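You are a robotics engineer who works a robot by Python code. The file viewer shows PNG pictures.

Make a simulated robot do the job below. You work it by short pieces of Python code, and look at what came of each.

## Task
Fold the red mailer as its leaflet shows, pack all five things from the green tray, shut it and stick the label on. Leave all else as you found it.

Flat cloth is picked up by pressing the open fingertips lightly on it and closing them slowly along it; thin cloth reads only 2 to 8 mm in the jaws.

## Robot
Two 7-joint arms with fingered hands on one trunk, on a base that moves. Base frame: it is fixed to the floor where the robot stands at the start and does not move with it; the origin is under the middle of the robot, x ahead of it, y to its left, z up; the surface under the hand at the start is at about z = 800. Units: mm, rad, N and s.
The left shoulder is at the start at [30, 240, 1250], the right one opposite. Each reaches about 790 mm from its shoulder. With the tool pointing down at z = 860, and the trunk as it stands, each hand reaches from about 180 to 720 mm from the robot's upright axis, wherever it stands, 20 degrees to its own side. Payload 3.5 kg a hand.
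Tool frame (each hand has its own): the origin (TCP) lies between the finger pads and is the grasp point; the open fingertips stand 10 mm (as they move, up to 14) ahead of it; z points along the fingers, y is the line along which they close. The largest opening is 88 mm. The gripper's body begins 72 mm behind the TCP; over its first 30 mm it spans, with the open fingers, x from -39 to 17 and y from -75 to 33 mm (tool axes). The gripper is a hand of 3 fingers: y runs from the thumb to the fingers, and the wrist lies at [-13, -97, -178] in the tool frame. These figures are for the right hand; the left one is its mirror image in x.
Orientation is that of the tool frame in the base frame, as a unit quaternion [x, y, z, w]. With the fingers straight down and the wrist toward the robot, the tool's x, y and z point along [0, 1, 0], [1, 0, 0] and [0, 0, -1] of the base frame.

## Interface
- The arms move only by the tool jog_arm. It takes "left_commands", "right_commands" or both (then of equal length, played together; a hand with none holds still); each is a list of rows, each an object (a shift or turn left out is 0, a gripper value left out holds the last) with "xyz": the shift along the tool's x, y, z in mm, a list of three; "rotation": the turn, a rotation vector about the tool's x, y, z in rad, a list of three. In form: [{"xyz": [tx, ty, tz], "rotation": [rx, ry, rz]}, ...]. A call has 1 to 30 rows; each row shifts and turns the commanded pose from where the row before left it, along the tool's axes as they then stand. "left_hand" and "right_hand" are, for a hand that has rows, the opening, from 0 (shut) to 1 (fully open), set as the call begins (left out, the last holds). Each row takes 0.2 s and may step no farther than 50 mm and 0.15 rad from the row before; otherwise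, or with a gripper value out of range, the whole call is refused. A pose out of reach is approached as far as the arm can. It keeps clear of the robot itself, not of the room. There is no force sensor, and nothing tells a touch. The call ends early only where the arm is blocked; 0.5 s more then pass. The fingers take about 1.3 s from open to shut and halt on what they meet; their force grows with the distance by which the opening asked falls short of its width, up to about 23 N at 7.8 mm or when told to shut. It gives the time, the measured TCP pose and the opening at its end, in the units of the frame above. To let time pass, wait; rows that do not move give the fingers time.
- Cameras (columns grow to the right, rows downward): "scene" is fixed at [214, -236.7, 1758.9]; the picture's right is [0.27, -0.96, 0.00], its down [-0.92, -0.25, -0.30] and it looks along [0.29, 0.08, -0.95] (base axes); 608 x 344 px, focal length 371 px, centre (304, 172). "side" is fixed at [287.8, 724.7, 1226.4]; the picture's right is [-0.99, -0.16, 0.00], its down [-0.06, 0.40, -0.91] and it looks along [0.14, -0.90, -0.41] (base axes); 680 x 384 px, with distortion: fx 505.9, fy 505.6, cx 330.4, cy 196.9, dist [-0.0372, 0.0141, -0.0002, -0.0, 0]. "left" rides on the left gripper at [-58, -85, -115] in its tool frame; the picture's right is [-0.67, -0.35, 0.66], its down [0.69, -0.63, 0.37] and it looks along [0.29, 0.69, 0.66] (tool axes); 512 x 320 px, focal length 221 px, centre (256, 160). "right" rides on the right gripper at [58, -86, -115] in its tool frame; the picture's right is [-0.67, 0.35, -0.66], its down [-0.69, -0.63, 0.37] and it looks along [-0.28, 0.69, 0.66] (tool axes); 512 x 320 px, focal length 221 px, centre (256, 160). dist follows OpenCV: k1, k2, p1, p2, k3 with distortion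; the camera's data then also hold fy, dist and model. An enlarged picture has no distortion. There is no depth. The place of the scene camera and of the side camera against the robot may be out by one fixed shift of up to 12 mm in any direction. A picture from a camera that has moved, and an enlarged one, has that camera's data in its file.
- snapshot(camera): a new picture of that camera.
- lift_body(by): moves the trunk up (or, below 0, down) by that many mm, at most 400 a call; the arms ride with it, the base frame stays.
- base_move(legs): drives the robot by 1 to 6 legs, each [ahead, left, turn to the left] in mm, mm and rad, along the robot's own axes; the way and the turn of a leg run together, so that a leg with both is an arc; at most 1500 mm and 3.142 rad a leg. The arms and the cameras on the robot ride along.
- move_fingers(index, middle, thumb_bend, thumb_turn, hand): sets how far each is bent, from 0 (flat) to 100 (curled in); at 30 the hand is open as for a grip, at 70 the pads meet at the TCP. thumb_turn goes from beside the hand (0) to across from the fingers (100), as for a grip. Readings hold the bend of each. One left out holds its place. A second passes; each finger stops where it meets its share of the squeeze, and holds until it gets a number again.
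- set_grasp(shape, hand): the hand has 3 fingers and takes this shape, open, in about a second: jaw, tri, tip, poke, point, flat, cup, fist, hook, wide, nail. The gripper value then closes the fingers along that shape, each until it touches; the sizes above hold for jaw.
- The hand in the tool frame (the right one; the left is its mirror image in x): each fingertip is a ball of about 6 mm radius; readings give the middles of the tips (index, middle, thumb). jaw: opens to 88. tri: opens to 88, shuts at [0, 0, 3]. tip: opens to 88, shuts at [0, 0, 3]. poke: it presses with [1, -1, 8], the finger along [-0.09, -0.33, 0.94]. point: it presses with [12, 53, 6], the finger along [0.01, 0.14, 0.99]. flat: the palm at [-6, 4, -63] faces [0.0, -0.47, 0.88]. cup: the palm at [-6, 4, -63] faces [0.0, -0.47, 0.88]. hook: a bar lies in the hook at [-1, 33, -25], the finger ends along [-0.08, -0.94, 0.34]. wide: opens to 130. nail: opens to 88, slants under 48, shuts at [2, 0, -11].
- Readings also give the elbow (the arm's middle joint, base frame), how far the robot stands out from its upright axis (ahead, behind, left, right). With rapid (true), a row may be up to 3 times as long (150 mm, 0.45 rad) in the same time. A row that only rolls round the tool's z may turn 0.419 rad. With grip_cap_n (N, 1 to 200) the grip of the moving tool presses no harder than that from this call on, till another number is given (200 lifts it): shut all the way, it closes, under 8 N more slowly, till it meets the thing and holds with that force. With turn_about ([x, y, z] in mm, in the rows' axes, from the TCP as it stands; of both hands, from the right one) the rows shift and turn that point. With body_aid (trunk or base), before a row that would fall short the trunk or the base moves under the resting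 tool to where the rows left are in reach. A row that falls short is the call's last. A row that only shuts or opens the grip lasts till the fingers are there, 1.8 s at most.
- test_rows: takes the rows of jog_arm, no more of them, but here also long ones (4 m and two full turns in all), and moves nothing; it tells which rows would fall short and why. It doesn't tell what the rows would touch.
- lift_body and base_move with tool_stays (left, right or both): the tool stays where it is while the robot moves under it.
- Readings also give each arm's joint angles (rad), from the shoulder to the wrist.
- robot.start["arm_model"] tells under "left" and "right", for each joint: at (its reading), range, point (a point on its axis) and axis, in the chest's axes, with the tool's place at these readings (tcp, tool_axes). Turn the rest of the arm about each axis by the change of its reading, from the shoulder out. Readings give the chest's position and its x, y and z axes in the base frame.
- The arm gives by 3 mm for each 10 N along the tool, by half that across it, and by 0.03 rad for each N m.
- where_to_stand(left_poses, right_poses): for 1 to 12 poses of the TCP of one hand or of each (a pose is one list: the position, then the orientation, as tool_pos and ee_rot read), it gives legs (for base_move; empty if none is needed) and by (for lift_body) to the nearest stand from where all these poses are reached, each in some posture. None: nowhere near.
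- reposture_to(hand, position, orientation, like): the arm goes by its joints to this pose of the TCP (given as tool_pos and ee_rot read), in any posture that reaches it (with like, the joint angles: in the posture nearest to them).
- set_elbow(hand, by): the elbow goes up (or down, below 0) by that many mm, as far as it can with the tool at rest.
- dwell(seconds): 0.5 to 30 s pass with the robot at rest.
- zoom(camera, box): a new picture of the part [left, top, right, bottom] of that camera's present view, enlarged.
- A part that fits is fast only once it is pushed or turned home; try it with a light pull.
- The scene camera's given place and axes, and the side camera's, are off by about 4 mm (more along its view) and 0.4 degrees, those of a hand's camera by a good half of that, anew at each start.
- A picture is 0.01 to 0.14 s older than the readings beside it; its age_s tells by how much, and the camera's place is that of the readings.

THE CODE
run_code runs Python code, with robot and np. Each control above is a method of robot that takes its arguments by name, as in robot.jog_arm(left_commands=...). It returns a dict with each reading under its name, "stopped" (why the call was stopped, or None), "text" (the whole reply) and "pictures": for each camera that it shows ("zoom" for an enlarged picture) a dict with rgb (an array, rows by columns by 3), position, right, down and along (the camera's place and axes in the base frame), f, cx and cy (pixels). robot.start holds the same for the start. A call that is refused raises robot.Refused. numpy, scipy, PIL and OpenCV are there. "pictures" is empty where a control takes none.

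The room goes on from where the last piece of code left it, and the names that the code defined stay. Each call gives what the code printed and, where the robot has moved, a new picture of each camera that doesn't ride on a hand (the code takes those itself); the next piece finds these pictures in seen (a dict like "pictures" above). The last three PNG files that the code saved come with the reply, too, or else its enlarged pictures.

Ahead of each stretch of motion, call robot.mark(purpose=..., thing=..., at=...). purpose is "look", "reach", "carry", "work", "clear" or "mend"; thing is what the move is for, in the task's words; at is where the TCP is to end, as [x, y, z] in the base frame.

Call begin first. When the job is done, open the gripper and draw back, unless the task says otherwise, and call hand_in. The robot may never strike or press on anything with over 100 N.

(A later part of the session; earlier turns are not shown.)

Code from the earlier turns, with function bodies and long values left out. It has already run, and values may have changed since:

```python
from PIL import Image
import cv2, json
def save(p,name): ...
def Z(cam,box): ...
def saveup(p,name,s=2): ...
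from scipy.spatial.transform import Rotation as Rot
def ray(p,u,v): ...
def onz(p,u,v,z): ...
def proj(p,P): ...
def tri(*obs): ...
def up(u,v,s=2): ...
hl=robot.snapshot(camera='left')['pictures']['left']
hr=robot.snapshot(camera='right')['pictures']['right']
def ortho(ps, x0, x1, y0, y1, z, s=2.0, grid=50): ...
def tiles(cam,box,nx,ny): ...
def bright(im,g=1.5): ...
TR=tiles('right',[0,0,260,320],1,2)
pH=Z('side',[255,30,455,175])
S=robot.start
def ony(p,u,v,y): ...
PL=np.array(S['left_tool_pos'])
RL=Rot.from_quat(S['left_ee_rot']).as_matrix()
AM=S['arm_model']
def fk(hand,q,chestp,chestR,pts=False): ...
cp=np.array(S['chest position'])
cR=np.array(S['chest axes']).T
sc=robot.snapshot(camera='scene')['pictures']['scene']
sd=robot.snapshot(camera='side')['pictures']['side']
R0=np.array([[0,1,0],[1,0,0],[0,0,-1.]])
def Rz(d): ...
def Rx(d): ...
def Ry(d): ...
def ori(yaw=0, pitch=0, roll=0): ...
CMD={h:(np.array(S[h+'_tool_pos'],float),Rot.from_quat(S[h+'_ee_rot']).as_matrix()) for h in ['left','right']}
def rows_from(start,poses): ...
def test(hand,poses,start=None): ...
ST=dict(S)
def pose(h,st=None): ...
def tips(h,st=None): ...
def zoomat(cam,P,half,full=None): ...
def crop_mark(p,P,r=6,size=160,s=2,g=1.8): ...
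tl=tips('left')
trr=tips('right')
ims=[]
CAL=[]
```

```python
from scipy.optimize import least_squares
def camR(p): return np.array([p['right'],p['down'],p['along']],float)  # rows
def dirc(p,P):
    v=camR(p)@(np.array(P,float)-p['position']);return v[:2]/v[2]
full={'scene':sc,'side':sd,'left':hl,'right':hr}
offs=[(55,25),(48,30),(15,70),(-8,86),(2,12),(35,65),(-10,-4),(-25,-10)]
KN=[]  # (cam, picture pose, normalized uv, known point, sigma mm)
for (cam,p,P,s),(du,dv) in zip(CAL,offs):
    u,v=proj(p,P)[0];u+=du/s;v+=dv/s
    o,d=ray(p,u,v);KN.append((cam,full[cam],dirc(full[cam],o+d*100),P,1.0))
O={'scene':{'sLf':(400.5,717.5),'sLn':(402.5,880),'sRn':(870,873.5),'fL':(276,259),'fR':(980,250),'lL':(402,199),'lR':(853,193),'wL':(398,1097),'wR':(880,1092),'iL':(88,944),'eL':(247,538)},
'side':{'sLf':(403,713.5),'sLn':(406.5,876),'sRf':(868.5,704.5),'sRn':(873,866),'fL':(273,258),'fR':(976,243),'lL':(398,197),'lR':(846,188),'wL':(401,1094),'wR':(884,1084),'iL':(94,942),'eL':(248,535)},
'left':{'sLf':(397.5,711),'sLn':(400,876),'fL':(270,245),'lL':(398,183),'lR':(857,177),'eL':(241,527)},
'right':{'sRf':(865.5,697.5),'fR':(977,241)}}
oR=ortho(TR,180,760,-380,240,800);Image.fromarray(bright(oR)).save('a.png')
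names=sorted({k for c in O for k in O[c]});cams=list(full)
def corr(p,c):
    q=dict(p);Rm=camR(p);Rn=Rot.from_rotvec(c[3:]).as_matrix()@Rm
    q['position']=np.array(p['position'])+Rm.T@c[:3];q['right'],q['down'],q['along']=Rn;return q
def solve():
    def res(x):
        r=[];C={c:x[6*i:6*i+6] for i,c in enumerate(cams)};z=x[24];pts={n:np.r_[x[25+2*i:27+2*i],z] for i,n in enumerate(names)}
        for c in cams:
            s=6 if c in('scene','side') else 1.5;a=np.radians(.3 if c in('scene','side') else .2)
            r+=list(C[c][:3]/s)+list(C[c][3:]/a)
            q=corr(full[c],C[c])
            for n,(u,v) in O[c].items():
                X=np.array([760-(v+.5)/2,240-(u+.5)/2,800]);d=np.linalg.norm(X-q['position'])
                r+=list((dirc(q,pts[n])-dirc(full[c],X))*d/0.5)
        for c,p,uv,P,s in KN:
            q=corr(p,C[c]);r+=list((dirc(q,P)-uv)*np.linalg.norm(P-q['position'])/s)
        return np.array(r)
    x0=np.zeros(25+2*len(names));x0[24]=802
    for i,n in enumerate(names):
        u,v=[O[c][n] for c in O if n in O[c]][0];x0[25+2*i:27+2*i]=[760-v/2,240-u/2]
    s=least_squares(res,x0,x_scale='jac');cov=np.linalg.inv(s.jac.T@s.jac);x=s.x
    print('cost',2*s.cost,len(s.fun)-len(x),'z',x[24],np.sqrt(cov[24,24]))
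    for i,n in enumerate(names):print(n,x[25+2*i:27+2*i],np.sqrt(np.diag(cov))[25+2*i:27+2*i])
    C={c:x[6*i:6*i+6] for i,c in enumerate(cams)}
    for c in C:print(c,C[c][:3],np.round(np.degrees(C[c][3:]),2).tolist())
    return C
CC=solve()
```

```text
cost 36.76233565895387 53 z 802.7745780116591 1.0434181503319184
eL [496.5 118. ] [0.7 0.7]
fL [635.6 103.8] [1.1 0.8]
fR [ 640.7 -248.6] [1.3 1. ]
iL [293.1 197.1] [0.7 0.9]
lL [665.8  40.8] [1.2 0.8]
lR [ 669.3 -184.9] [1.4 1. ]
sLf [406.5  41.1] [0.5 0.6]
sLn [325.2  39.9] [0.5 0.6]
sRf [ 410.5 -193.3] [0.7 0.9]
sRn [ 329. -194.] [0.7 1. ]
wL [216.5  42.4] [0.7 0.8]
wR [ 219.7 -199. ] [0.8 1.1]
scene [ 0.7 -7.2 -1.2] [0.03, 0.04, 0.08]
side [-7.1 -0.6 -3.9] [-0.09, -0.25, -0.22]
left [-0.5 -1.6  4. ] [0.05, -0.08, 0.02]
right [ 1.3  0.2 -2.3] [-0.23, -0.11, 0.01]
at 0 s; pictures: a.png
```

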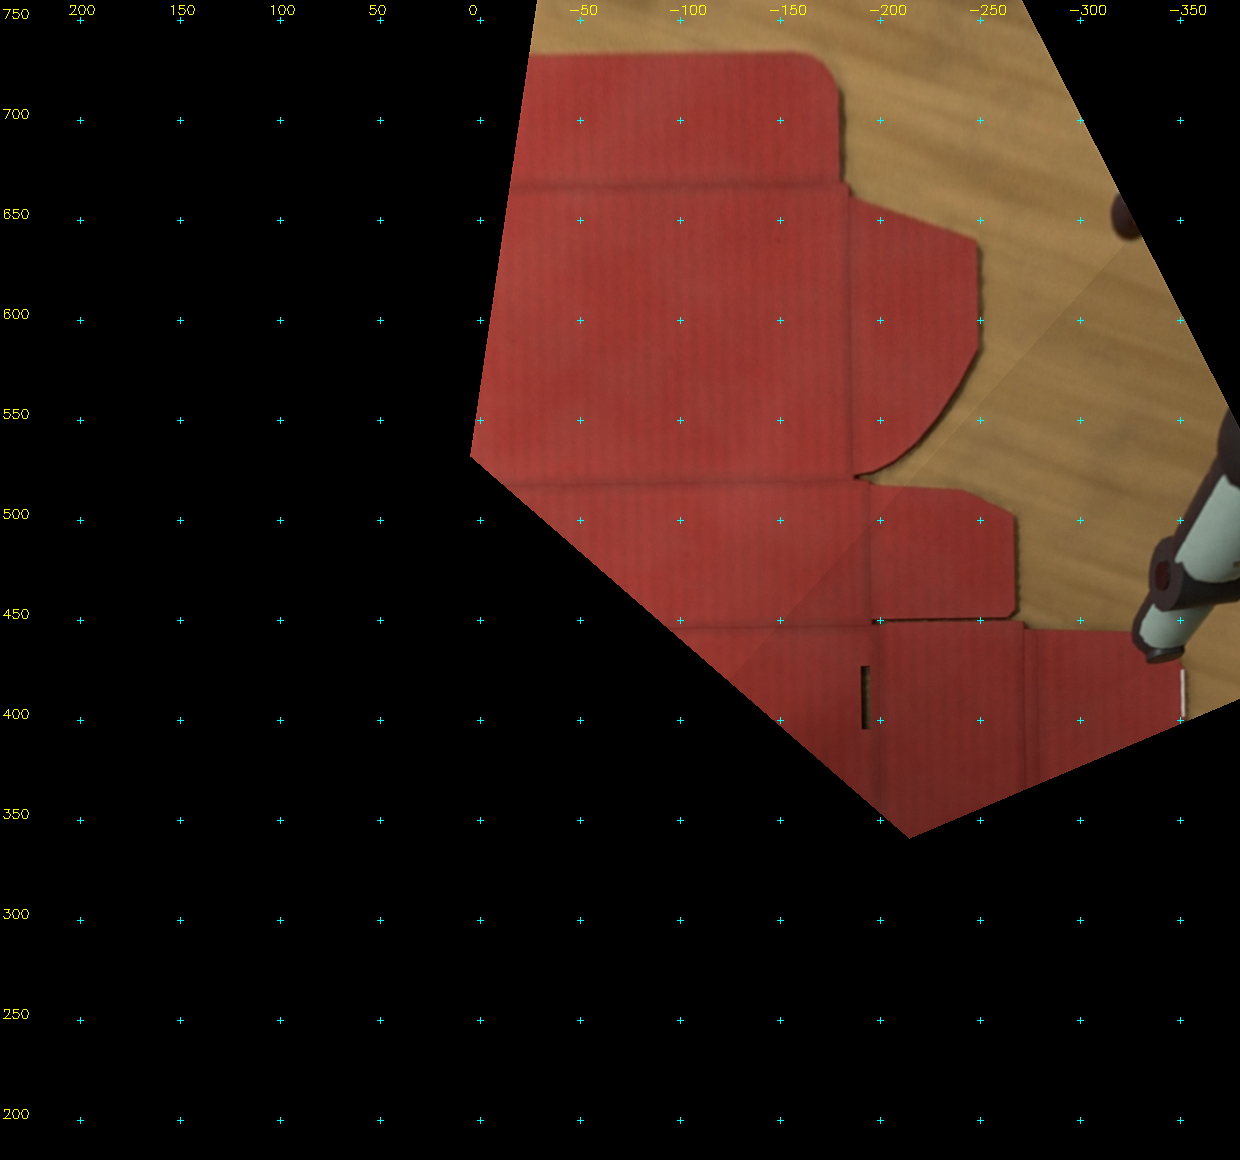

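```python
def Z(cam,box): return corr(robot.zoom(camera=cam,box=[int(b) for b in box])['pictures']['zoom'],CC[cam])
def SN(cam): return corr(robot.snapshot(camera=cam)['pictures'][cam],CC[cam])
def zoomat(cam,P,half):
    f=SN(cam);u,v=proj(f,P)[0];H,W=f['rgb'].shape[:2]
    hw=min(half,W/2);hh=hw*H/W
    u=min(max(u,hw),W-hw);v=min(max(v,hh),H-hh)
    return Z(cam,[max(0,u-hw),max(0,v-hh),min(W,u+hw),min(H,v+hh)])
# ---- box model
BX=dict(x=367.8,y=-76.6,th=0.0155,F=0,B=0,lid=0,tuck=0,flL=0,flR=0,eFL=0,eFR=0,eBL=0,eBR=0,oL=0,oR=0,sL=0,sR=0,iL=0,iR=0)
HU,HV,HW=76.5,122.7,73.0
def Tm(R=np.eye(3),t=(0,0,0)):
    T=np.eye(4);T[:3,:3]=R;T[:3,3]=t;return T
def hinge(pt,dirdeg,ang): # child frame: x points out from the crease, z is the inner face's normal
    return Tm(Rz(dirdeg),(pt[0],pt[1],0))@Tm(Ry(-ang))
def frames(b=None):
    b=b or BX;T={}
    T['base']=Tm(Rz(np.degrees(b['th'])),(b['x'],b['y'],801.5))
    T['F']=T['base']@hinge((-HU,0),180,b['F']);T['B']=T['base']@hinge((HU,0),0,b['B'])
    T['lid']=T['B']@hinge((HW,0),0,b['lid']);T['tuck']=T['lid']@hinge((150,0),0,b['tuck'])
    T['flL']=T['lid']@hinge((0,112.5),90,b['flL']);T['flR']=T['lid']@hinge((0,-112.5),-90,b['flR'])
    T['eBL']=T['B']@hinge((0,120.3),90,b['eBL']);T['eBR']=T['B']@hinge((0,-120.3),-90,b['eBR'])
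    T['eFL']=T['F']@hinge((0,-120.3),-90,b['eFL']);T['eFR']=T['F']@hinge((0,120.3),90,b['eFR'])
    for s,g in(('L',1),('R',-1)):
        T['o'+s]=T['base']@hinge((0,g*HV),90*g,b['o'+s]);T['s'+s]=T['o'+s]@hinge((74,0),0,b['s'+s]);T['i'+s]=T['s'+s]@hinge((6,0),0,b['i'+s])
    return T
ear=[(0,3),(68,3),(72,7),(72,54),(47,67),(0,71)]
flap=[(0,2),(16,6),(32,17),(46,34),(63,64),(63,120),(0,143)]
mir=lambda L:[(a,-c) for a,c in L]
rect=lambda l,w:[(0,-w),(l,-w),(l,w),(0,w)]
POLY={'base':[(-HU,-HV),(HU,-HV),(HU,HV),(-HU,HV)],'F':rect(73,120.3),'B':rect(73,120.3),'lid':rect(150,112.5),
'tuck':[(0,-107.5),(48,-107.5),(62,-102),(67,-88),(67,88),(62,102),(48,107.5),(0,107.5)],'flL':mir(flap),'flR':flap,'eBL':mir(ear),'eBR':ear,'eFL':ear,'eFR':mir(ear)}
for s in 'LR': POLY['o'+s]=rect(74,77.5);POLY['s'+s]=rect(6,73.5);POLY['i'+s]=[(0,-73.5),(71,-70.5),(71,70.5),(0,73.5)]
def bp(name,x,y,z=0,**kw):
    return (frames({**BX,**kw})[name]@np.array([x,y,z,1.]))[:3]
def overlay(p,s=2,b=None,g=1.4,z=1.5,hands=True):
    im=cv2.resize(bright(p['rgb'],g),None,fx=s,fy=s,interpolation=cv2.INTER_CUBIC);T=frames(b)
    for k,pl in POLY.items():
        P=np.array([(T[k]@np.array([a,c,z,1.]))[:3] for a,c in pl])
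        if ((P-p['position'])@p['along']).min()<10: continue
        uv=(proj(p,P)+.5)*s-.5
        cv2.polylines(im,[np.round(np.clip(uv,-2e4,2e4)*8).astype(np.int32)],True,(0,255,255),1,cv2.LINE_AA,3)
    return im
def sv(im,n): Image.fromarray(im).save(n)
# ---- motion
def slerp(A,B,t): return A@Rot.from_rotvec(Rot.from_matrix(A.T@B).as_rotvec()*t).as_matrix()
def ang(A,B): return np.linalg.norm(Rot.from_matrix(A.T@B).as_rotvec())
def dense(way,rnd=0.0):
    # way: list of (P,R); corners rounded by up to rnd mm
    way=[(np.array(P,float),R) for P,R in way];out=[way[0]]
    def mix(a,b,t): return (a[0]+(b[0]-a[0])*t,slerp(a[1],b[1],t))
    cur=way[0]
    for i in range(1,len(way)):
        b=way[i]
        if i<len(way)-1 and rnd>0:
            c=way[i+1];l1=np.linalg.norm(b[0]-way[i-1][0])+1e-6;l2=np.linalg.norm(c[0]-b[0])+1e-6
            s=mix(b,way[i-1],min(.5,rnd/l1));e=mix(b,c,min(.5,rnd/l2))
            out+=[mix(cur,s,t) for t in np.linspace(0,1,21)[1:]]
            out+=[mix(mix(s,b,t),mix(b,e,t),t) for t in np.linspace(0,1,11)[1:]];cur=e
        else:
            out+=[mix(cur,b,t) for t in np.linspace(0,1,21)[1:]];cur=b
    return out
def sample(D,v=40,w=0.13,n=None,ease=True):
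    c=np.r_[0,np.cumsum([max(np.linalg.norm(b[0]-a[0])/v,ang(a[1],b[1])/w)+1e-9 for a,b in zip(D[:-1],D[1:])])]
    m=max(1,int(np.ceil(c[-1]+(1 if ease and c[-1]>1.5 else 0))));n=max(n or 0,m)
    wts=np.ones(n)
    if ease and c[-1]>1.5 and n>=3: wts[0]=.6;wts[-1]=.4
    ts=np.cumsum(wts)/wts.sum()*c[-1];out=[]
    for t in ts:
        i=min(np.searchsorted(c,t-1e-12),len(D)-1);i=max(i,1);f=(t-c[i-1])/(c[i]-c[i-1]);a,b=D[i-1],D[i]
        out.append((a[0]+(b[0]-a[0])*f,slerp(a[1],b[1],f)))
    return out
def plan(h,way,v=40,w=0.13,rnd=40,n=None,start=None,ease=True): return sample(dense([start or CMD[h]]+list(way),rnd),v,w,n,ease)
def report(r):
    global ST
    ST={**ST,**r}
    if r.get('stopped'): print('STOPPED',r['stopped'])
    for h in('left','right'):
        P,R=pose(h);e=Rot.from_matrix(R@CMD[h][1].T).as_rotvec()
        print(h,'pos',P,'err',P-CMD[h][0],'rot',np.round(e,3).tolist(),'w',ST[h+'_width'],'bend',ST[h+'_bend'],'elbow',ST[h+'_elbow'])
    print('t',ST['time_s'],'chest',ST['chest position'])
def go(left=None,right=None,lh=None,rh=None,quiet=False,**kw):
    L={'left':left,'right':right};L={h:list(v) for h,v in L.items() if v}
    n=max(len(v) for v in L.values())
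    for h in L: L[h]+=[L[h][-1]]*(n-len(L[h]))
    k=int(np.ceil(n/30));per=int(np.ceil(n/k))
    for i in range(0,n,per):
        a=dict(kw)
        for h in L: a[h+'_commands']=rows_from(CMD[h],L[h][i:i+per])
        if i==0 and lh is not None:a['left_hand']=lh
        if i==0 and rh is not None:a['right_hand']=rh
        r=robot.jog_arm(**a)
        for h in L: CMD[h]=L[h][i:i+per][-1]
        if r.get('stopped'): print(r['text']);break
    global ST,LAST
    LAST=r
    if quiet and not r.get('stopped'): ST={**ST,**r}
    else: report(r)
    return r
def ik(h,poses,q=None,cp_=None,cR_=None):
    q=np.array(q if q is not None else ST[h+'_joint angles'],float);rg=np.array(AM[h]['range'])
    cp_=np.array(ST['chest position']) if cp_ is None else cp_;cR_=np.array(ST['chest axes']).T if cR_ is None else cR_;out=[]
    for P,Q in poses:
        for it in range(30):
            p,R,J=fk(h,q,cp_,cR_,True);e=np.r_[(P-p)/300,Rot.from_matrix(Q@R.T).as_rotvec()]
            if np.linalg.norm(e)<1e-3:break
            Jm=np.array([np.r_[np.cross(a,p-o)/300,a] for o,a in J]).T
            W=np.diag(np.clip(np.minimum(q-rg[:,0],rg[:,1]-q)/0.4,0.02,1))
            q=np.clip(q+W@Jm.T@np.linalg.solve(Jm@W@Jm.T+1e-3*np.eye(6),e),rg[:,0],rg[:,1])
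        out.append((q.copy(),J[3][0],J[5][0],np.linalg.norm(e)))
    return out
def showik(h,poses,every=100):
    o=ik(h,poses)
    for i,(q,e,w,err) in enumerate(o):
        if i%every==every-1 or i==len(o)-1: print(i,np.round(q,2).tolist(),'elb',e,'wr',w,round(err,3))
pl=plan('left',[([260,80,900],ori(-90,-10)),([225,65,805],ori(-120,-15))]);showik('left',pl,5);print(test('left',pl))
pr=plan('right',[([385,-115,860],ori(70)),([385,-115,812],ori(70))]);showik('right',pr,5);print(test('right',pr))
sv(overlay(Z('scene',[140,75,380,300])),'a.png');sv(overlay(Z('side',[135,160,475,350])),'b.png')
```

```text
4 [0.2, 0.09, -0.38, 2.33, 1.02, -2.31, 0.84] elb [ 97.2 252.8 955. ] wr [ 276.7  141.3 1149.6] 0.0
9 [0.15, 0.25, -0.44, 2.3, 1.34, -2.21, 0.38] elb [ 82.5 300.4 958. ] wr [ 272.9  153.3 1114.9] 0.0
14 [0.11, 0.29, -0.6, 2.14, 1.44, -2.19, -0.15] elb [ 67.9 308.2 957.3] wr [ 268.9  126.5 1052.6] 0.0
17 [0.08, 0.26, -0.7, 1.99, 1.33, -2.13, -0.49] elb [ 57.8 298.7 953.9] wr [ 259.6  100.  1001.9] 0.001
every row is in reach
left fingertips at the last pose, as now bent (base frame): [[197.0, 28.0, 791.0], [208.0, 20.0, 790.0], [248.0, 108.0, 818.0]]
4 [0.17, 0.39, -0.14, 2.03, 1.08, -1.7, 0.36] elb [  94.1 -349.   974.4] wr [ 345.7 -262.8 1083.2] 0.0
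9 [0.23, 0.38, -0.33, 1.87, 1.31, -1.62, -0.15] elb [ 109.1 -341.2  975.4] wr [ 361.  -217.4 1036.6] 0.0
11 [0.2, 0.34, -0.36, 1.73, 1.26, -1.51, -0.36] elb [ 102.  -327.2  968.8] wr [ 363.7 -210.4  989.8] 0.0
every row is in reach
right fingertips at the last pose, as now bent (base frame): [[397.0, -66.0, 812.0], [410.0, -70.0, 811.0], [368.0, -161.0, 813.0]]
at 0 s; pictures: scene, side, a.png, b.png
```

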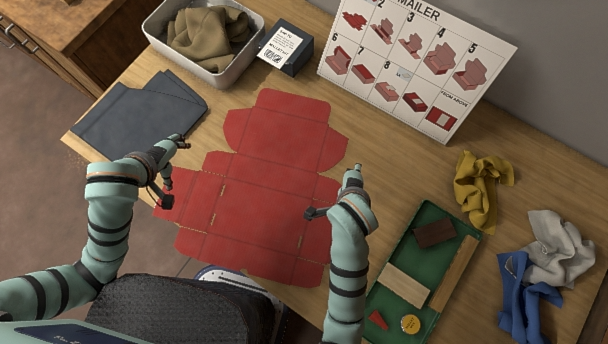

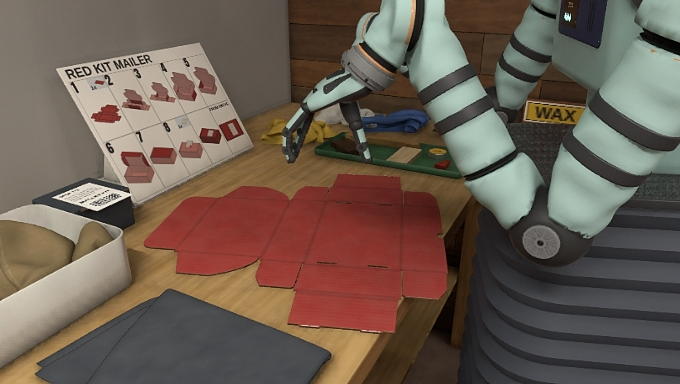

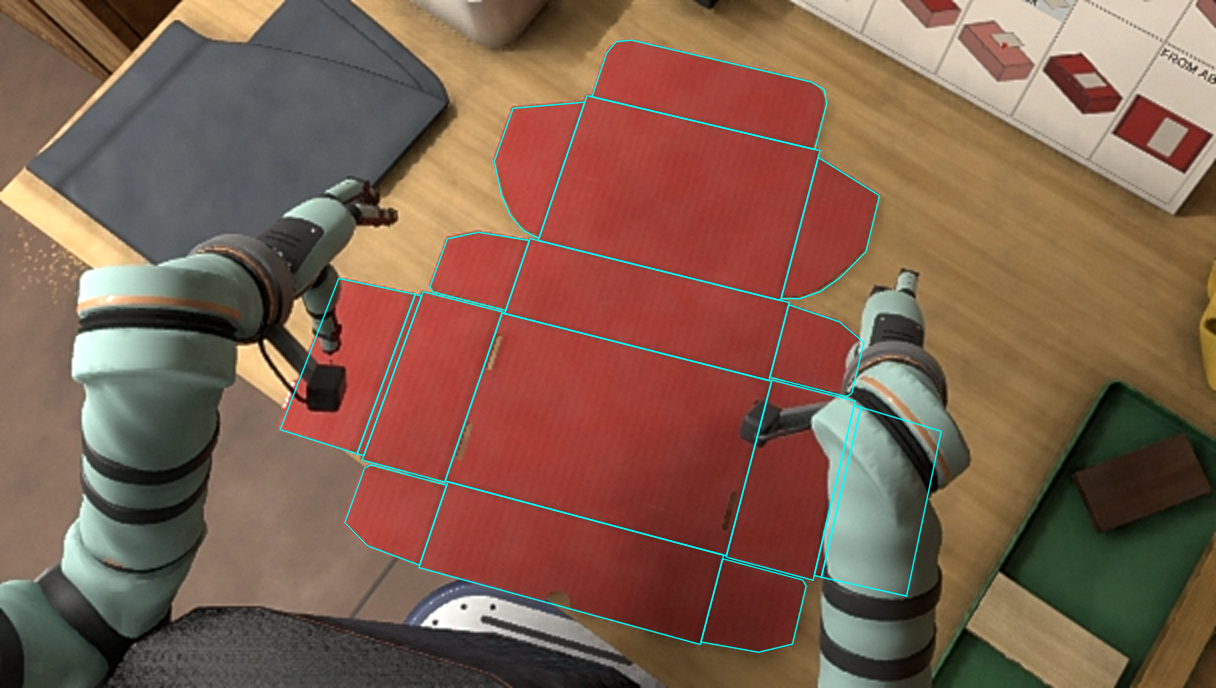

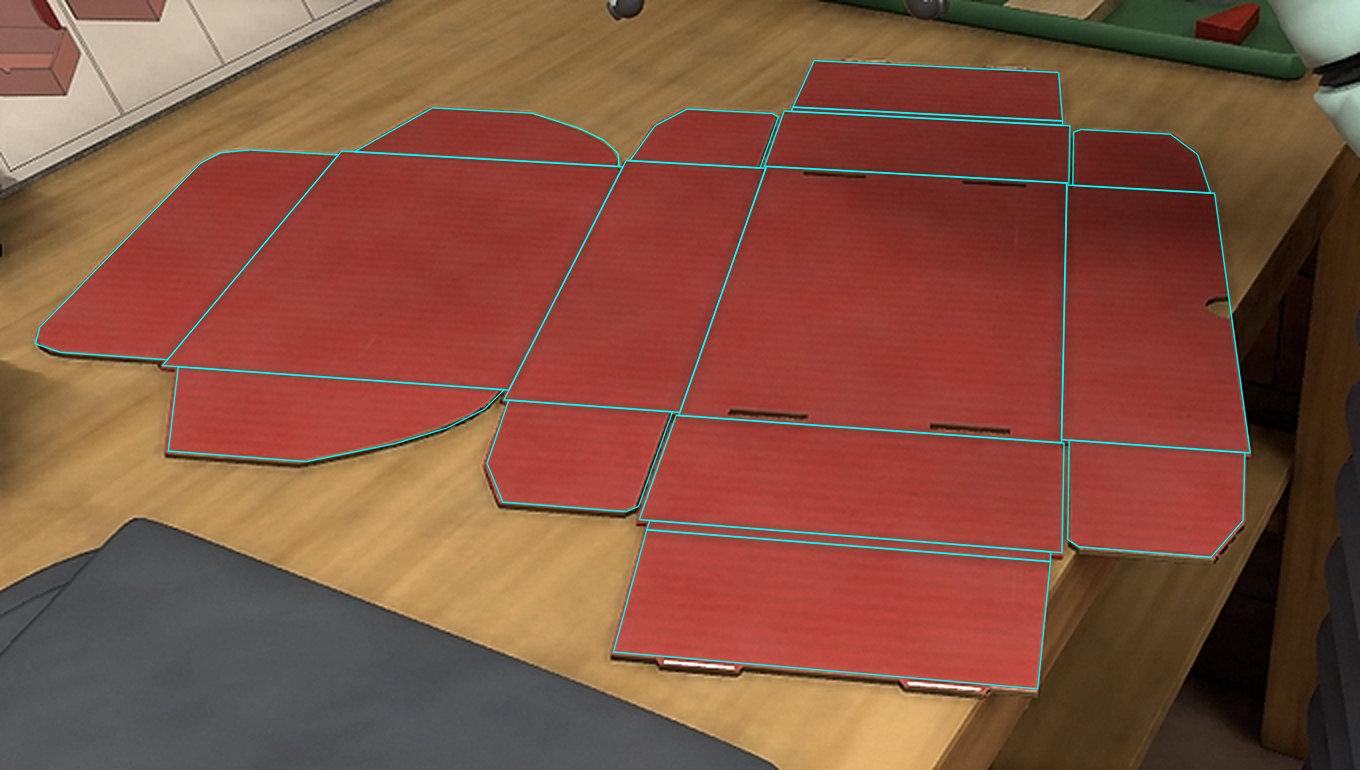

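```python
def hand_caps(h,tp=None):
    # capsules (a,b,r,name) in the tool frame
    m=1 if h=='right' else -1;tp=np.array(tp if tp is not None else ST[h+'_fingertips'],float)
    M=lambda x,y,z:np.array([m*x,y,z],float);C=[]
    for nm,mcp,t,L in(('idx',M(9,22,-67),tp[0],(39,21,15)),('mid',M(-17,25,-69),tp[1],(42,24,16))):
        d=t-mcp;D=np.linalg.norm(d);e=d/D;n=np.cross(e,[1,0,0]);n/=np.linalg.norm(n)  # toward the back of the finger
        best=min(np.linspace(0,1.7,60),key=lambda a:abs(abs(L[0]+L[1]*np.exp(1j*a)+L[2]*np.exp(1.7j*a))-D))
        pts=np.cumsum([L[0],L[1]*np.exp(1j*best),L[2]*np.exp(1.7j*best)]);pts=pts*D/pts[-1]
        J=[mcp]+[mcp+e*q.real-n*q.imag for q in pts]
        C+=[(J[0],J[1],8,nm+'1'),(J[1],J[2],7.3,nm+'2'),(J[2],J[3],6.2,nm+'3')]
    b=M(5,-27,-76);t=tp[2];d=t-b;D=np.linalg.norm(d);e=d/D;n=-np.cross(e,[1,0,0]);n/=np.linalg.norm(n);L=(33,28,20.5)
    best=min(np.linspace(0,1.5,60),key=lambda a:abs(abs(L[0]+L[1]*np.exp(1j*a)+L[2]*np.exp(2j*a))-D))
    pts=np.cumsum([L[0],L[1]*np.exp(1j*best),L[2]*np.exp(2j*best)]);pts=pts*D/pts[-1];J=[b]+[b+e*q.real-n*q.imag for q in pts]
    C+=[(J[0],J[1],12,'th1'),(J[1],J[2],8,'th2'),(J[2],J[3],6.4,'th3')]
    C+=[(M(7,20,-70),M(2,-35,-98),12,'palm'),(M(-14,22,-71),M(-18,-35,-98),12,'palm')]
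    ax=np.array([0,.602,.799]);w=M(-13,-97,-178)
    for a in np.arange(0,360,45):
        o=26*(np.cos(np.radians(a))*np.array([1.,0,0])+np.sin(np.radians(a))*np.array([0,.799,-.602]));C.append((w+ax*78+o,w+ax*50+o,8,'ring'))
    C+=[(w+ax*35,w,38,'wrist'),(M(58,-86,-115),M(58,-92,-122),18,'cam'),(M(58,-88,-120),M(10,-72,-130),8,'camarm')]
    return C
def hand_balls(h,ps,tp=None):
    P,R=ps;X=[];Rr=[];N=[]
    for a,b,r,nm in hand_caps(h,tp):
        k=max(2,int(np.linalg.norm(b-a)/4)+1)
        for t in np.linspace(0,1,k): X.append(a+(b-a)*t);Rr.append(r);N.append(nm)
    return np.array(X)@R.T+P,np.array(Rr),np.array(N)
def polydist(X,T,pl):
    q=(X-T[:3,3])@T[:3,:3];c=np.array(pl,np.float32)
    d=np.array([-cv2.pointPolygonTest(c,(float(a),float(b)),True) for a,b in q[:,:2]])
    dz=np.abs(q[:,2])-1.5
    return np.hypot(np.maximum(d,0),np.maximum(dz,0))+np.minimum(np.maximum(d,dz),0)
def clear(h,ps,b=None,tp=None,other=None,thr=12):
    X,r,N=hand_balls(h,ps,tp);T=frames({**BX,**(b or {})});o=[]
    def add(k,d):
        i=np.argmin(d)
        if d[i]<thr:o.append(f'{k}:{N[i]} {d[i]:.1f}')
    for k,pl in POLY.items(): add(k,polydist(X,T[k],pl)-r)
    rx,ry,rt=ST['robot x, y, heading'];Xc=(X-[rx,ry,0])@Rz(np.degrees(rt))
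    q=np.stack([np.abs(Xc[:,0]+20)-150,np.abs(Xc[:,1])-115],1);dd=np.hypot(*np.maximum(q,0).T)+np.minimum(q.max(1),0)-40
    add('COLUMN',np.maximum(dd,X[:,2]-(ST['chest position'][2]-283))-r)
    on=X[:,0]>241.5+0.352*X[:,1]-r;add('table',np.where(on,X[:,2]-800-r,99))
    if other:
        X2,r2,N2=hand_balls(*other);D=np.linalg.norm(X[:,None]-X2[None],axis=2)-r[:,None]-r2[None];add('OTHER',D.min(1))
    return '; '.join(o)
def at_tip(h,k,X,R,tp=None):
    t=np.array((tp if tp is not None else ST[h+'_fingertips'])[k],float);return (np.array(X,float)-R@t,R)
def drawhand(im,p,h,s=2):
    P,R=pose(h)
    for a,b,r,nm in hand_caps(h):
        uv=(proj(p,[P+R@a,P+R@b])+.5)*s-.5;cv2.line(im,tuple(int(v) for v in uv[0]),tuple(int(v) for v in uv[1]),(255,255,0),1,cv2.LINE_AA)
    return im
RF=ori(-135,-20,8)
def front_tip(a,v=100):
    e=bp('F',73,-v,0,F=a);f=min(1,a/80)
    pa=e+np.array([-(4.5+f*3),0,-8-2*f])
    pb=bp('F',62,-v,-7.5,F=a);g=np.clip((a-70)/25,0,1)
    return pa*(1-g)+pb*g
holdR=(np.array([388,-118,809.5]),ori(70))
for a in [0,20,45,70,90,110,125]:
    ps=at_tip('left',1,front_tip(a),RF);print(a,front_tip(a),clear('left',ps,{'F':a},other=('right',holdR),thr=25),'|',clear('right',holdR,{'F':a},thr=20))
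ps=at_tip('left',1,front_tip(0)+[-8,0,0],RF)
pl=plan('left',[(ps[0]+[10,5,70],slerp(CMD['left'][1],RF,.85)),ps]);showik('left',pl,5);print(test('left',pl))
print([clear('left',q,thr=20) for q in pl])
p=Z('side',[255,30,455,175]);sv(drawhand(overlay(p),p,'left'),'a.png')
```

```text
0 [212.3  21.1 793.5] F:mid3 0.9; eFL:idx3 13.3; oL:th3 23.3; COLUMN:palm 14.1; table:th3 21.7 | base:mid3 -2.7; table:mid3 0.3
20 [215.9  21.1 818. ] F:mid3 1.3; eFL:idx3 13.4; COLUMN:palm 17.8 | base:mid3 -2.7; table:mid3 0.3
45 [232.   21.4 844. ] F:mid3 2.0; eFL:idx3 13.4 | base:mid3 -2.7; table:mid3 0.3
70 [257.7  21.8 860.3] F:mid3 2.3; eFL:idx3 13.3 | base:mid3 -2.7; table:mid3 0.3
90 [282.3  22.1 863.7] F:mid3 -0.2; eFL:idx3 11.7 | base:mid3 -2.7; table:mid3 0.3
110 [303.9  22.4 862.3] F:mid3 -0.2; eFL:idx3 11.1 | base:mid3 -2.7; table:mid3 0.3
125 [319.2  22.7 856.6] F:mid3 -0.2; eFL:idx3 10.1 | base:mid3 -2.7; table:mid3 0.3
4 [0.22, 0.14, -0.46, 2.34, 0.94, -2.26, 0.84] elb [105.1 264.9 957.7] wr [ 270.1  129.7 1150.2] 0.0
9 [0.2, 0.34, -0.58, 2.34, 1.15, -2.07, 0.36] elb [ 98.1 322.6 966.9] wr [ 255.6  137.1 1119.6] 0.0
14 [0.23, 0.44, -0.74, 2.29, 1.32, -2.03, -0.1] elb [103.9 345.6 976.2] wr [ 245.   121.5 1087.6] 0.0
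19 [0.23, 0.42, -0.92, 2.06, 1.3, -1.95, -0.66] elb [102.7 338.4 973.2] wr [ 242.9   90.8 1012.8] 0.001
every row is in reach
left fingertips at the last pose, as now bent (base frame): [[195.0, 33.0, 793.0], [204.0, 22.0, 794.0], [263.0, 95.0, 829.0]]
['', '', '', '', '', '', '', '', '', '', '', '', '', '', '', 'COLUMN:cam 18.2', 'COLUMN:cam 13.2', 'COLUMN:palm 14.6', 'F:mid3 2.9; eFL:idx3 17.2; COLUMN:palm 8.5', 'F:mid3 7.9; eFL:th3 18.7; COLUMN:palm 6.1']
at 0 s; pictures: scene, side, a.png
```

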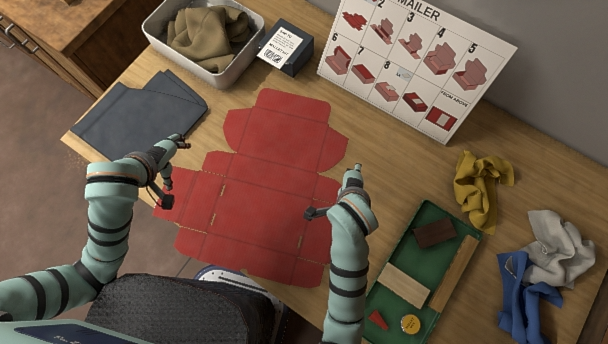

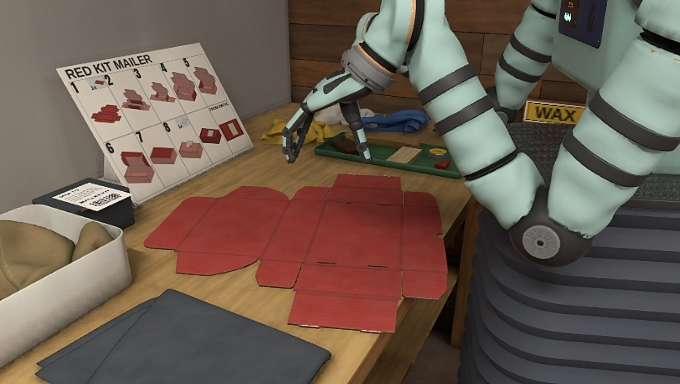

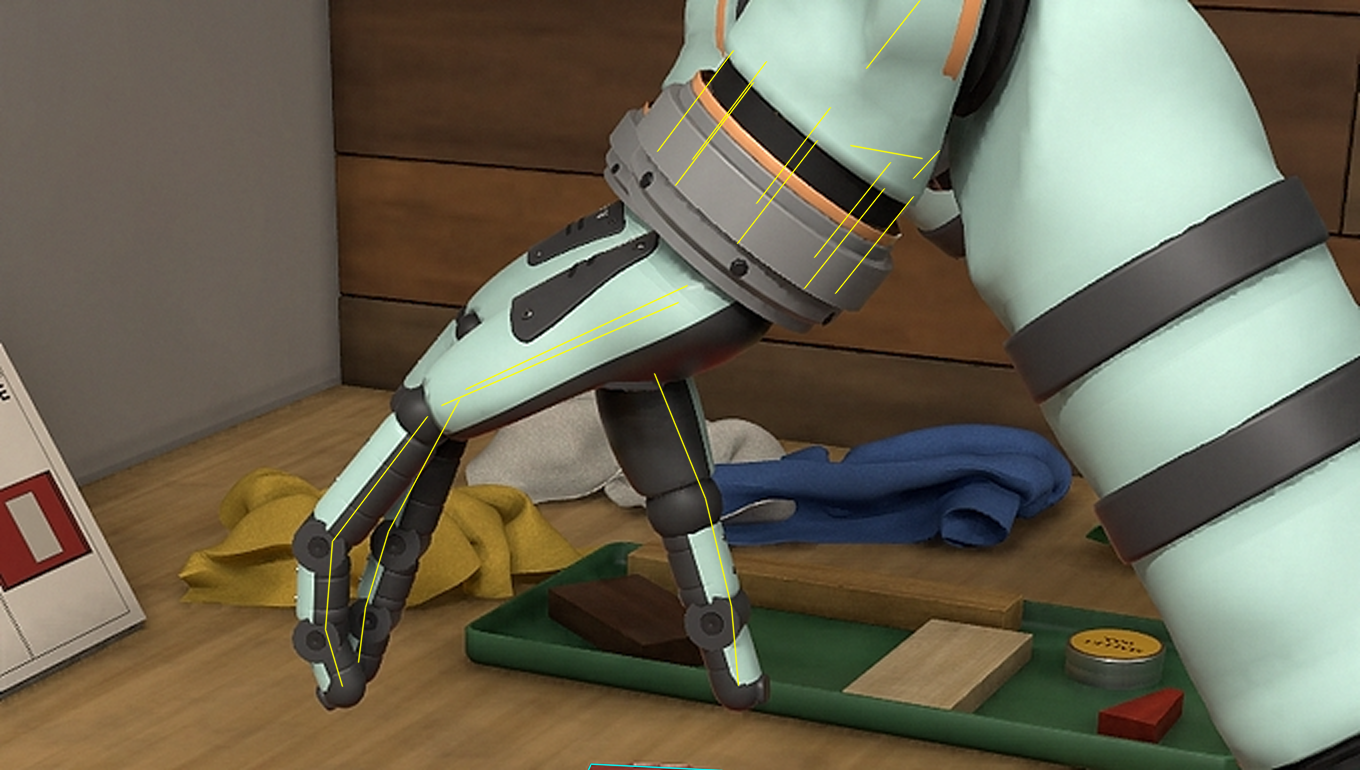

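```python
RF=ori(-135,-20,5)
def front_tip(a,v=100):
    e=bp('F',73,-v,0,F=a);f=min(1,a/80)
    pa=e+np.array([-(1.5+f*3.5),0,-8-2*f])
    pb=bp('F',62,-v,-7.5,F=a);g=np.clip((a-70)/25,0,1)
    return pa*(1-g)+pb*g
ps=at_tip('left',1,front_tip(0)+[-7,0,0],RF)
pl=plan('left',[(ps[0]+[6,5,60],slerp(CMD['left'][1],RF,.9)),ps],w=.14)
holdR=(np.array([388,-118,811.]),ori(70))
pr=plan('right',[([388,-118,850],ori(70)),(holdR[0]+[0,0,5],ori(70))],n=len(pl)-3,rnd=25)
pr+=[(holdR[0]+[0,0,d],ori(70)) for d in (3,1.5,0)]
print(len(pl),len(pr),[clear('left',a,other=('right',b),thr=10) for a,b in zip(pl,pr)])
robot.mark(purpose='reach',thing='red mailer, front wall',at=ps[0].tolist())
go(left=pl,right=pr)
print(tips('left'),tips('right'))
p=zoomat('side',[230,20,810],70);sv(overlay(p),'a.png')
sv(overlay(SN('left')),'b.png');sv(overlay(SN('right')),'c.png')
```

```text
19 19 ['', '', '', '', '', '', '', '', '', '', '', '', '', '', '', '', '', 'F:mid3 0.4', 'F:mid3 4.5']
left pos [234.7  59.9 813.6] err [ 0.4 -0.5  0.6] rot [0.0, -0.0, 0.001] w 88.0 bend [30.0, 30.0, 30.0, 97.0] elbow [134.0, 341.1, 986.5]
right pos [ 387.1 -115.8  811.5] err [-0.9  2.2  0.5] rot [0.008, -0.003, -0.003] w 87.7 bend [30.0, 30.0, 30.0, 97.0] elbow [102.2, -325.2, 967.8]
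t 4.9 chest [-13.8, -0.9, 1250.4]
[[199.   31.2 794.4]
 [208.7  20.5 794.1]
 [268.1  93.3 829.2]] [[ 399.1  -68.8  809.6]
 [ 412.6  -71.5  808.9]
 [ 370.1 -162.8  810.2]]
at 5 s; pictures: scene, side, a.png, b.png, c.png
```

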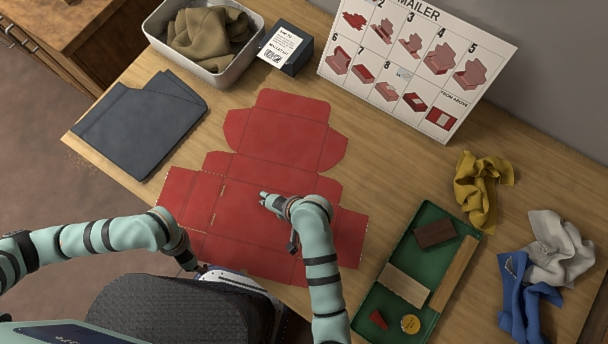

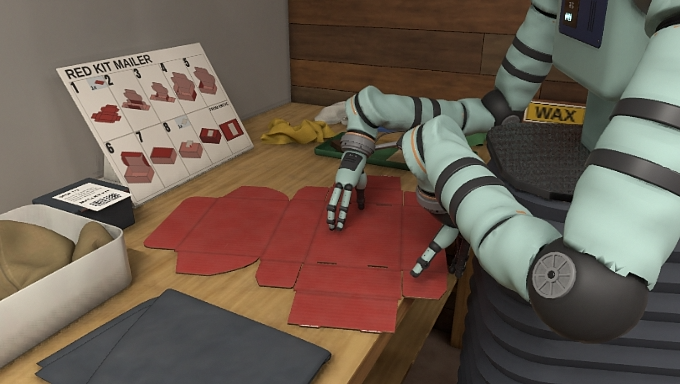

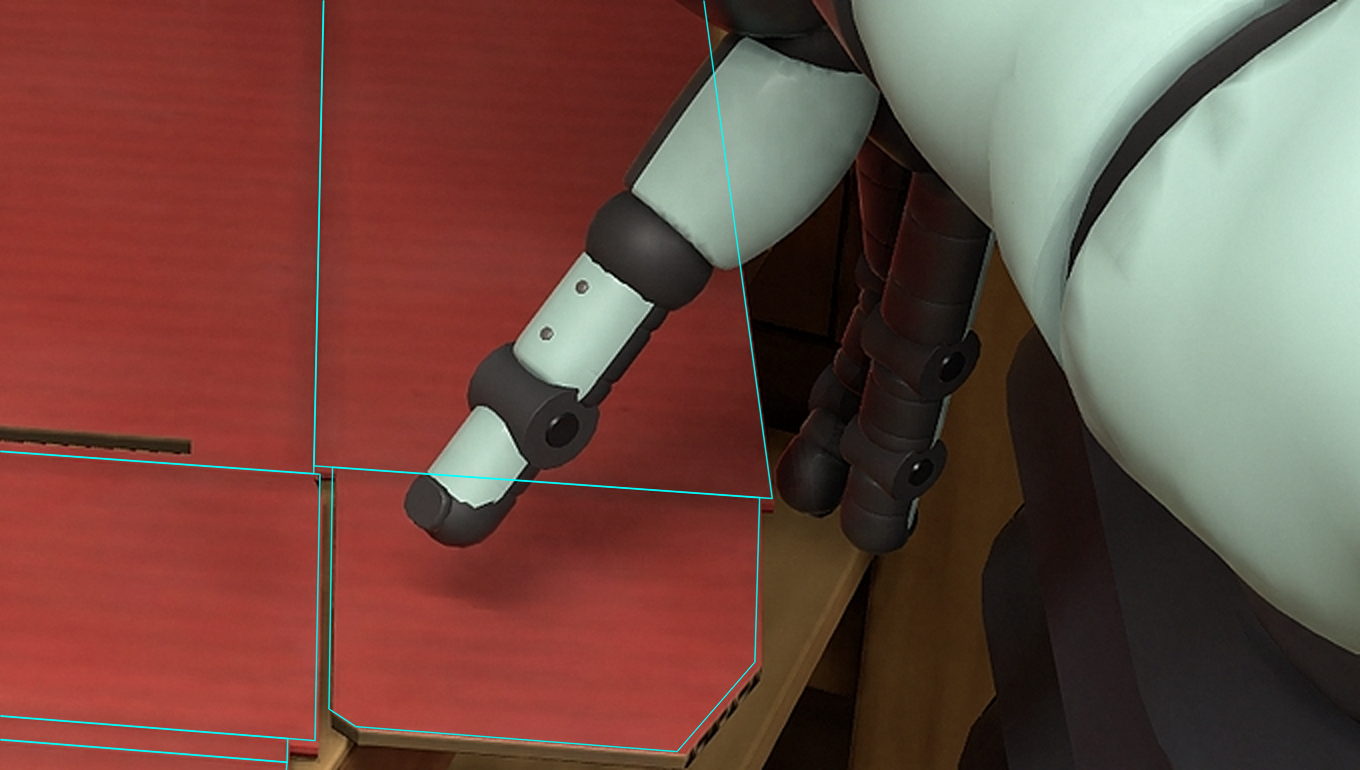

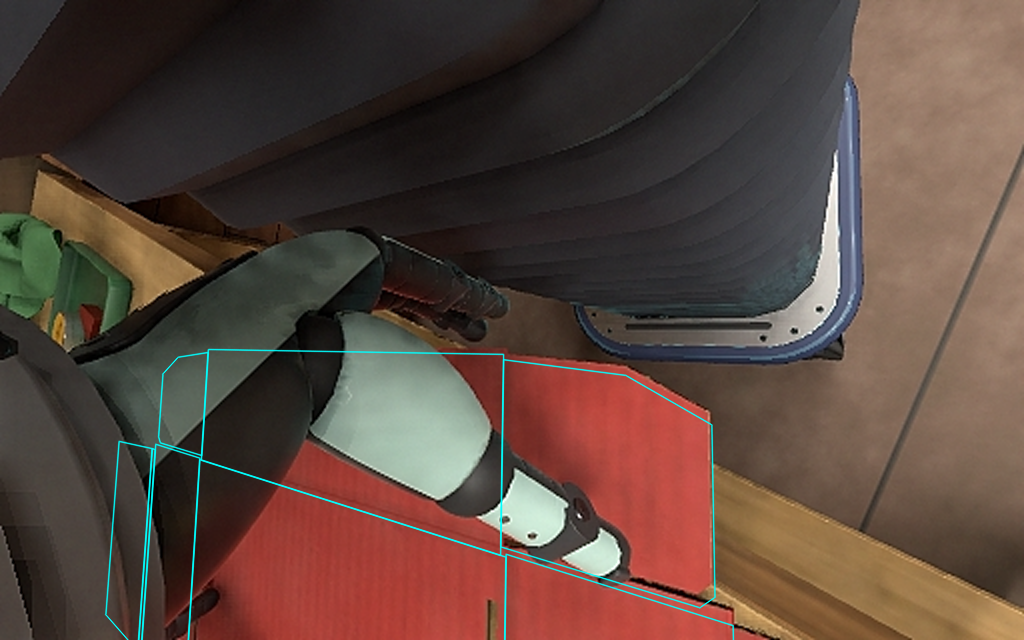

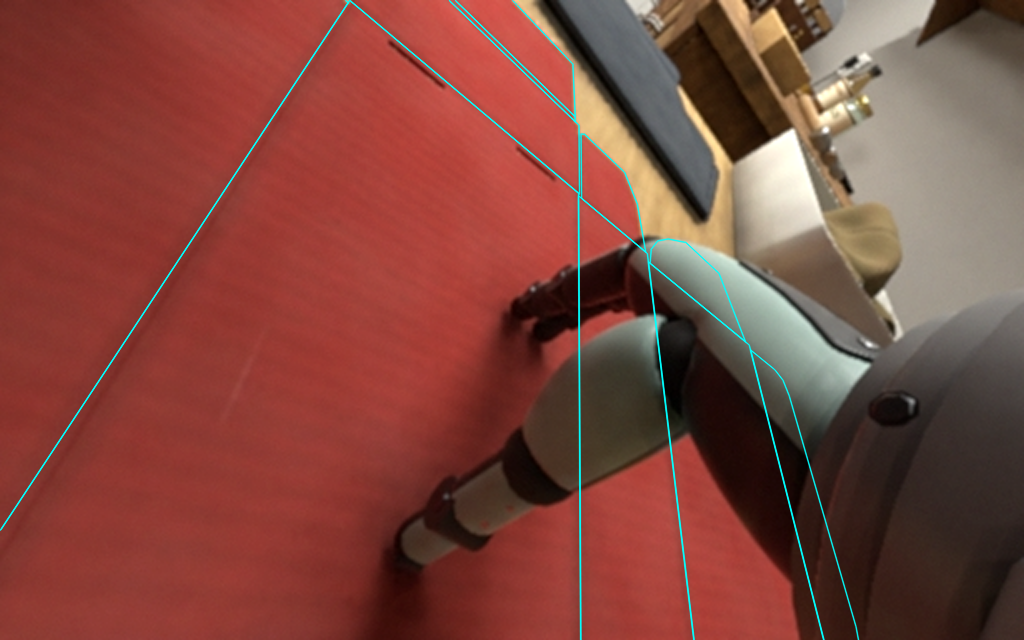

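```python
pl=[at_tip('left',1,front_tip(0)+[-3,0,0],RF),at_tip('left',1,front_tip(0),RF)]+[at_tip('left',1,front_tip(a),RF) for a in [4,10,17,25,34,44,54,64,74,84,93,101,107,111,113]]
pr=[(holdR[0]+[0,0,-1.5],ori(70))]
robot.mark(purpose='work',thing='red mailer, front wall',at=pl[-1][0].tolist())
go(left=pl,right=pr)
BX['F']=113
def look(c='side',P=None,half=170,name='a.png',ov=True):
    p=zoomat(c,P if P is not None else [BX['x'],BX['y'],830],half)
    sv(overlay(p) if ov else cv2.resize(bright(p['rgb'],1.4),None,fx=2,fy=2,interpolation=cv2.INTER_CUBIC),name);return p
look('side',half=150);look('scene',half=130,name='b.png')
```

```text
left pos [331.9  62.  883.3] err [-1.2  0.2  2.3] rot [0.003, 0.001, 0.001] w 87.9 bend [30.0, 30.0, 30.0, 97.0] elbow [221.1, 334.4, 1030.8]
right pos [ 387.5 -115.8  811.2] err [-0.5  2.2  1.7] rot [0.013, -0.006, -0.003] w 87.9 bend [30.0, 30.0, 29.0, 97.0] elbow [102.5, -327.5, 971.3]
t 8.7 chest [-13.6, -0.9, 1250.0]
at 9 s; pictures: scene, side, a.png, b.png
```

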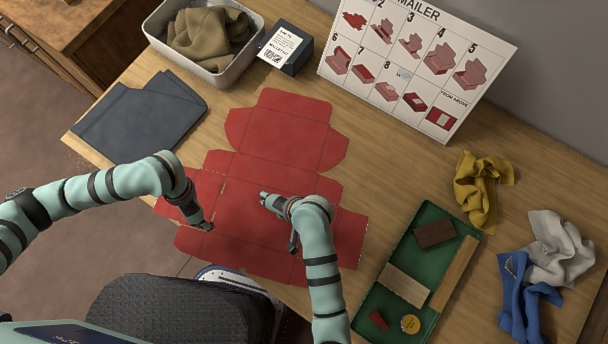

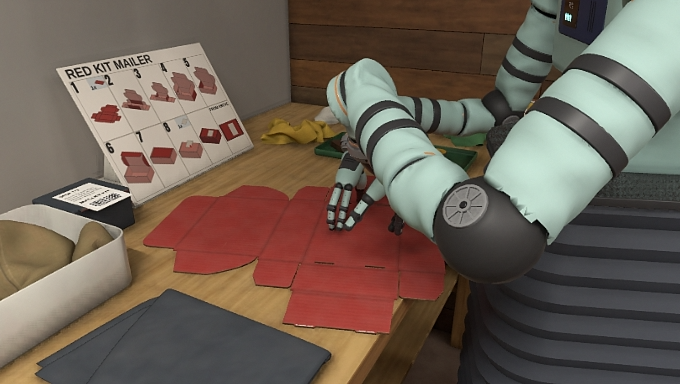

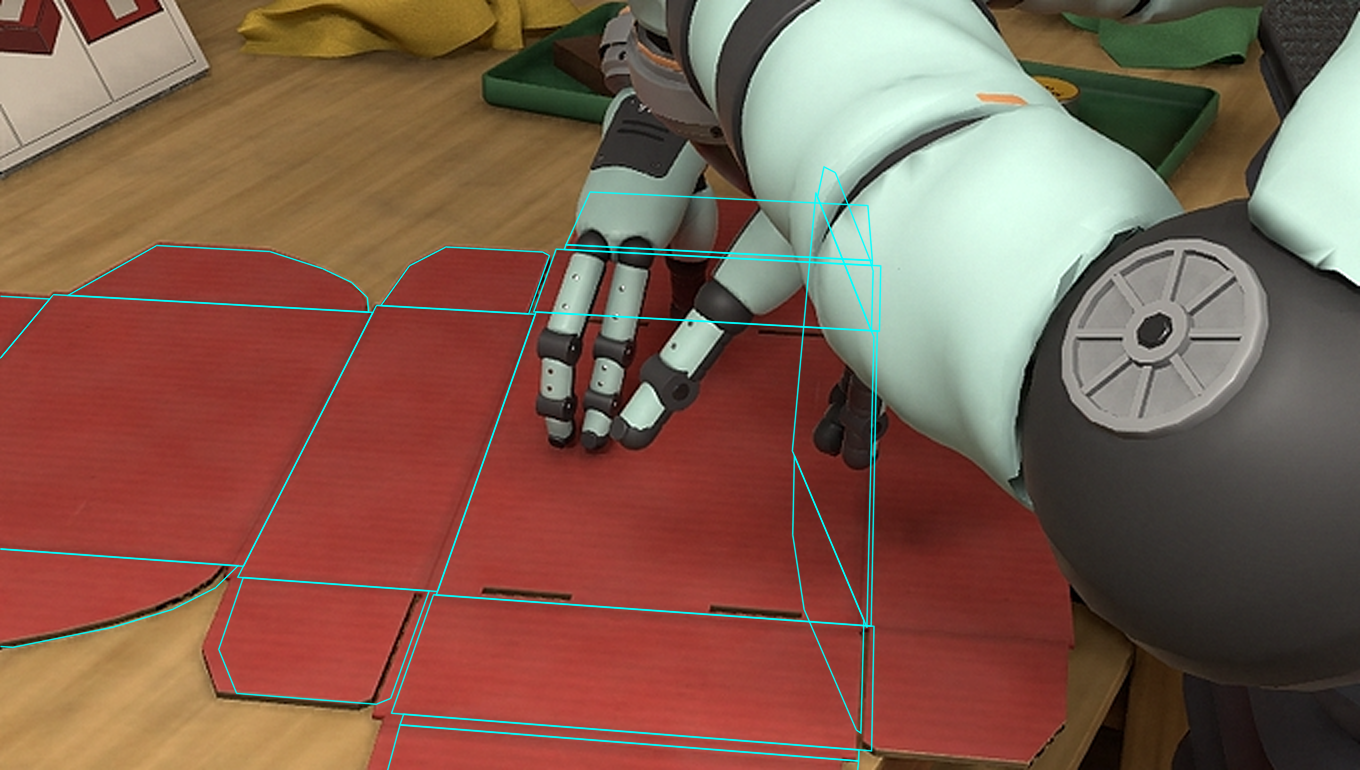

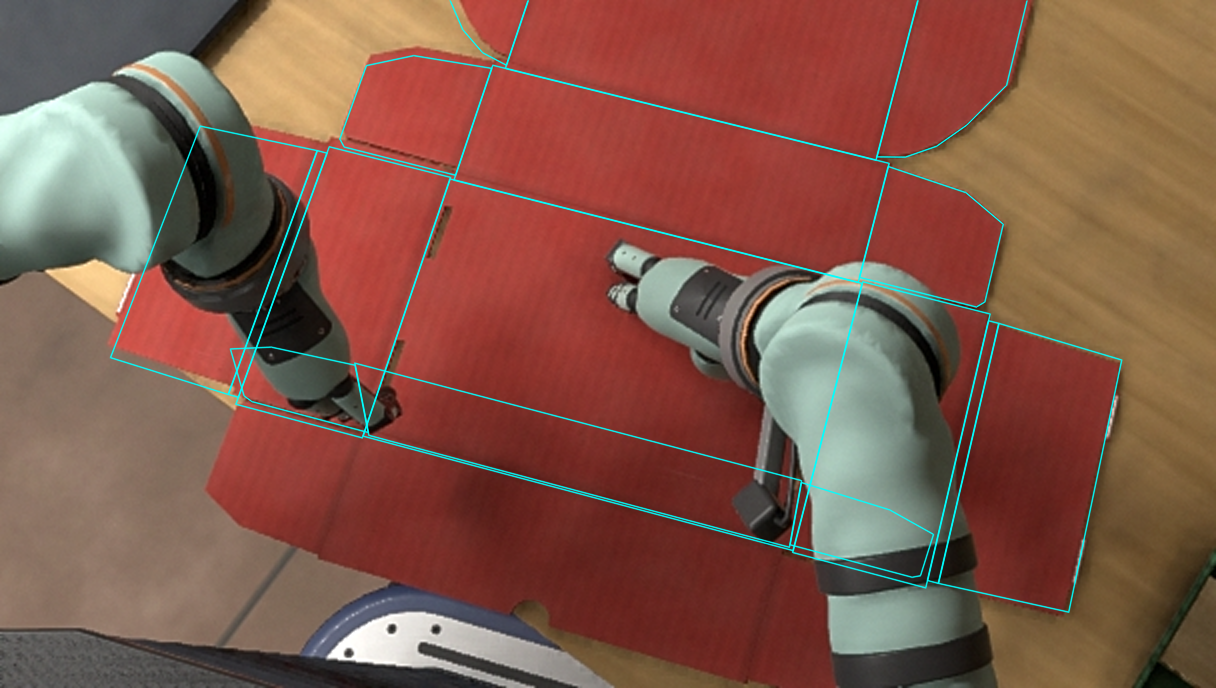

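```python
BX['F']=0
robot.mark(purpose='mend',thing='red mailer, front wall',at=CMD['left'][0].tolist())
r=robot.set_grasp(shape='hook',hand='left');report(r);print(ST['left_fingertips'])
# edge-based fit of the box model to pictures
def redness(rgb):
    a=rgb.astype(np.float32)+8;return np.log(a[...,0]/a[...,1])
def fitflat(p,slots):
    # slots: {(u,v) in blank frame: pixel in 2x picture}
    A=np.array([k for k in slots]);B=np.array([onz(p,*up(*v),803)[:2] for v in slots.values()])
    a=A-A.mean(0);b=B-B.mean(0);th=np.arctan2((a[:,0]*b[:,1]-a[:,1]*b[:,0]).sum(),(a*b).sum())
    c=B.mean(0)-Rz(np.degrees(th))[:2,:2]@A.mean(0);return c,th
TS=tiles('scene',[140,75,380,300],2,2)
sv(bright(ortho(TS,180,760,-380,240,803)),'a.png')
p=zoomat('side',pose('left')[0],70);sv(cv2.resize(bright(p['rgb'],1.6),None,fx=2,fy=2),'b.png')
sv(cv2.resize(bright(SN('left')['rgb'],1.6),None,fx=2,fy=2),'c.png')
```

```text
left pos [331.7  62.2 883.3] err [-1.4  0.4  2.3] rot [0.0, -0.0, 0.001] w 40.0 bend [58.0, 51.0, 75.0, 16.0] elbow [221.1, 334.4, 1030.8]
right pos [ 387.5 -115.6  811.2] err [-0.5  2.4  1.7] rot [0.013, -0.006, -0.003] w 87.9 bend [30.0, 30.0, 29.0, 97.0] elbow [102.5, -327.5, 971.3]
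t 10.3 chest [-13.7, -0.8, 1250.0]
[[-6.9, 27.3, -13.5], [8.9, 31.6, -7.8], [-41.1, 41.1, -35.1]]
at 10 s; pictures: scene, side, a.png, b.png, c.png
```

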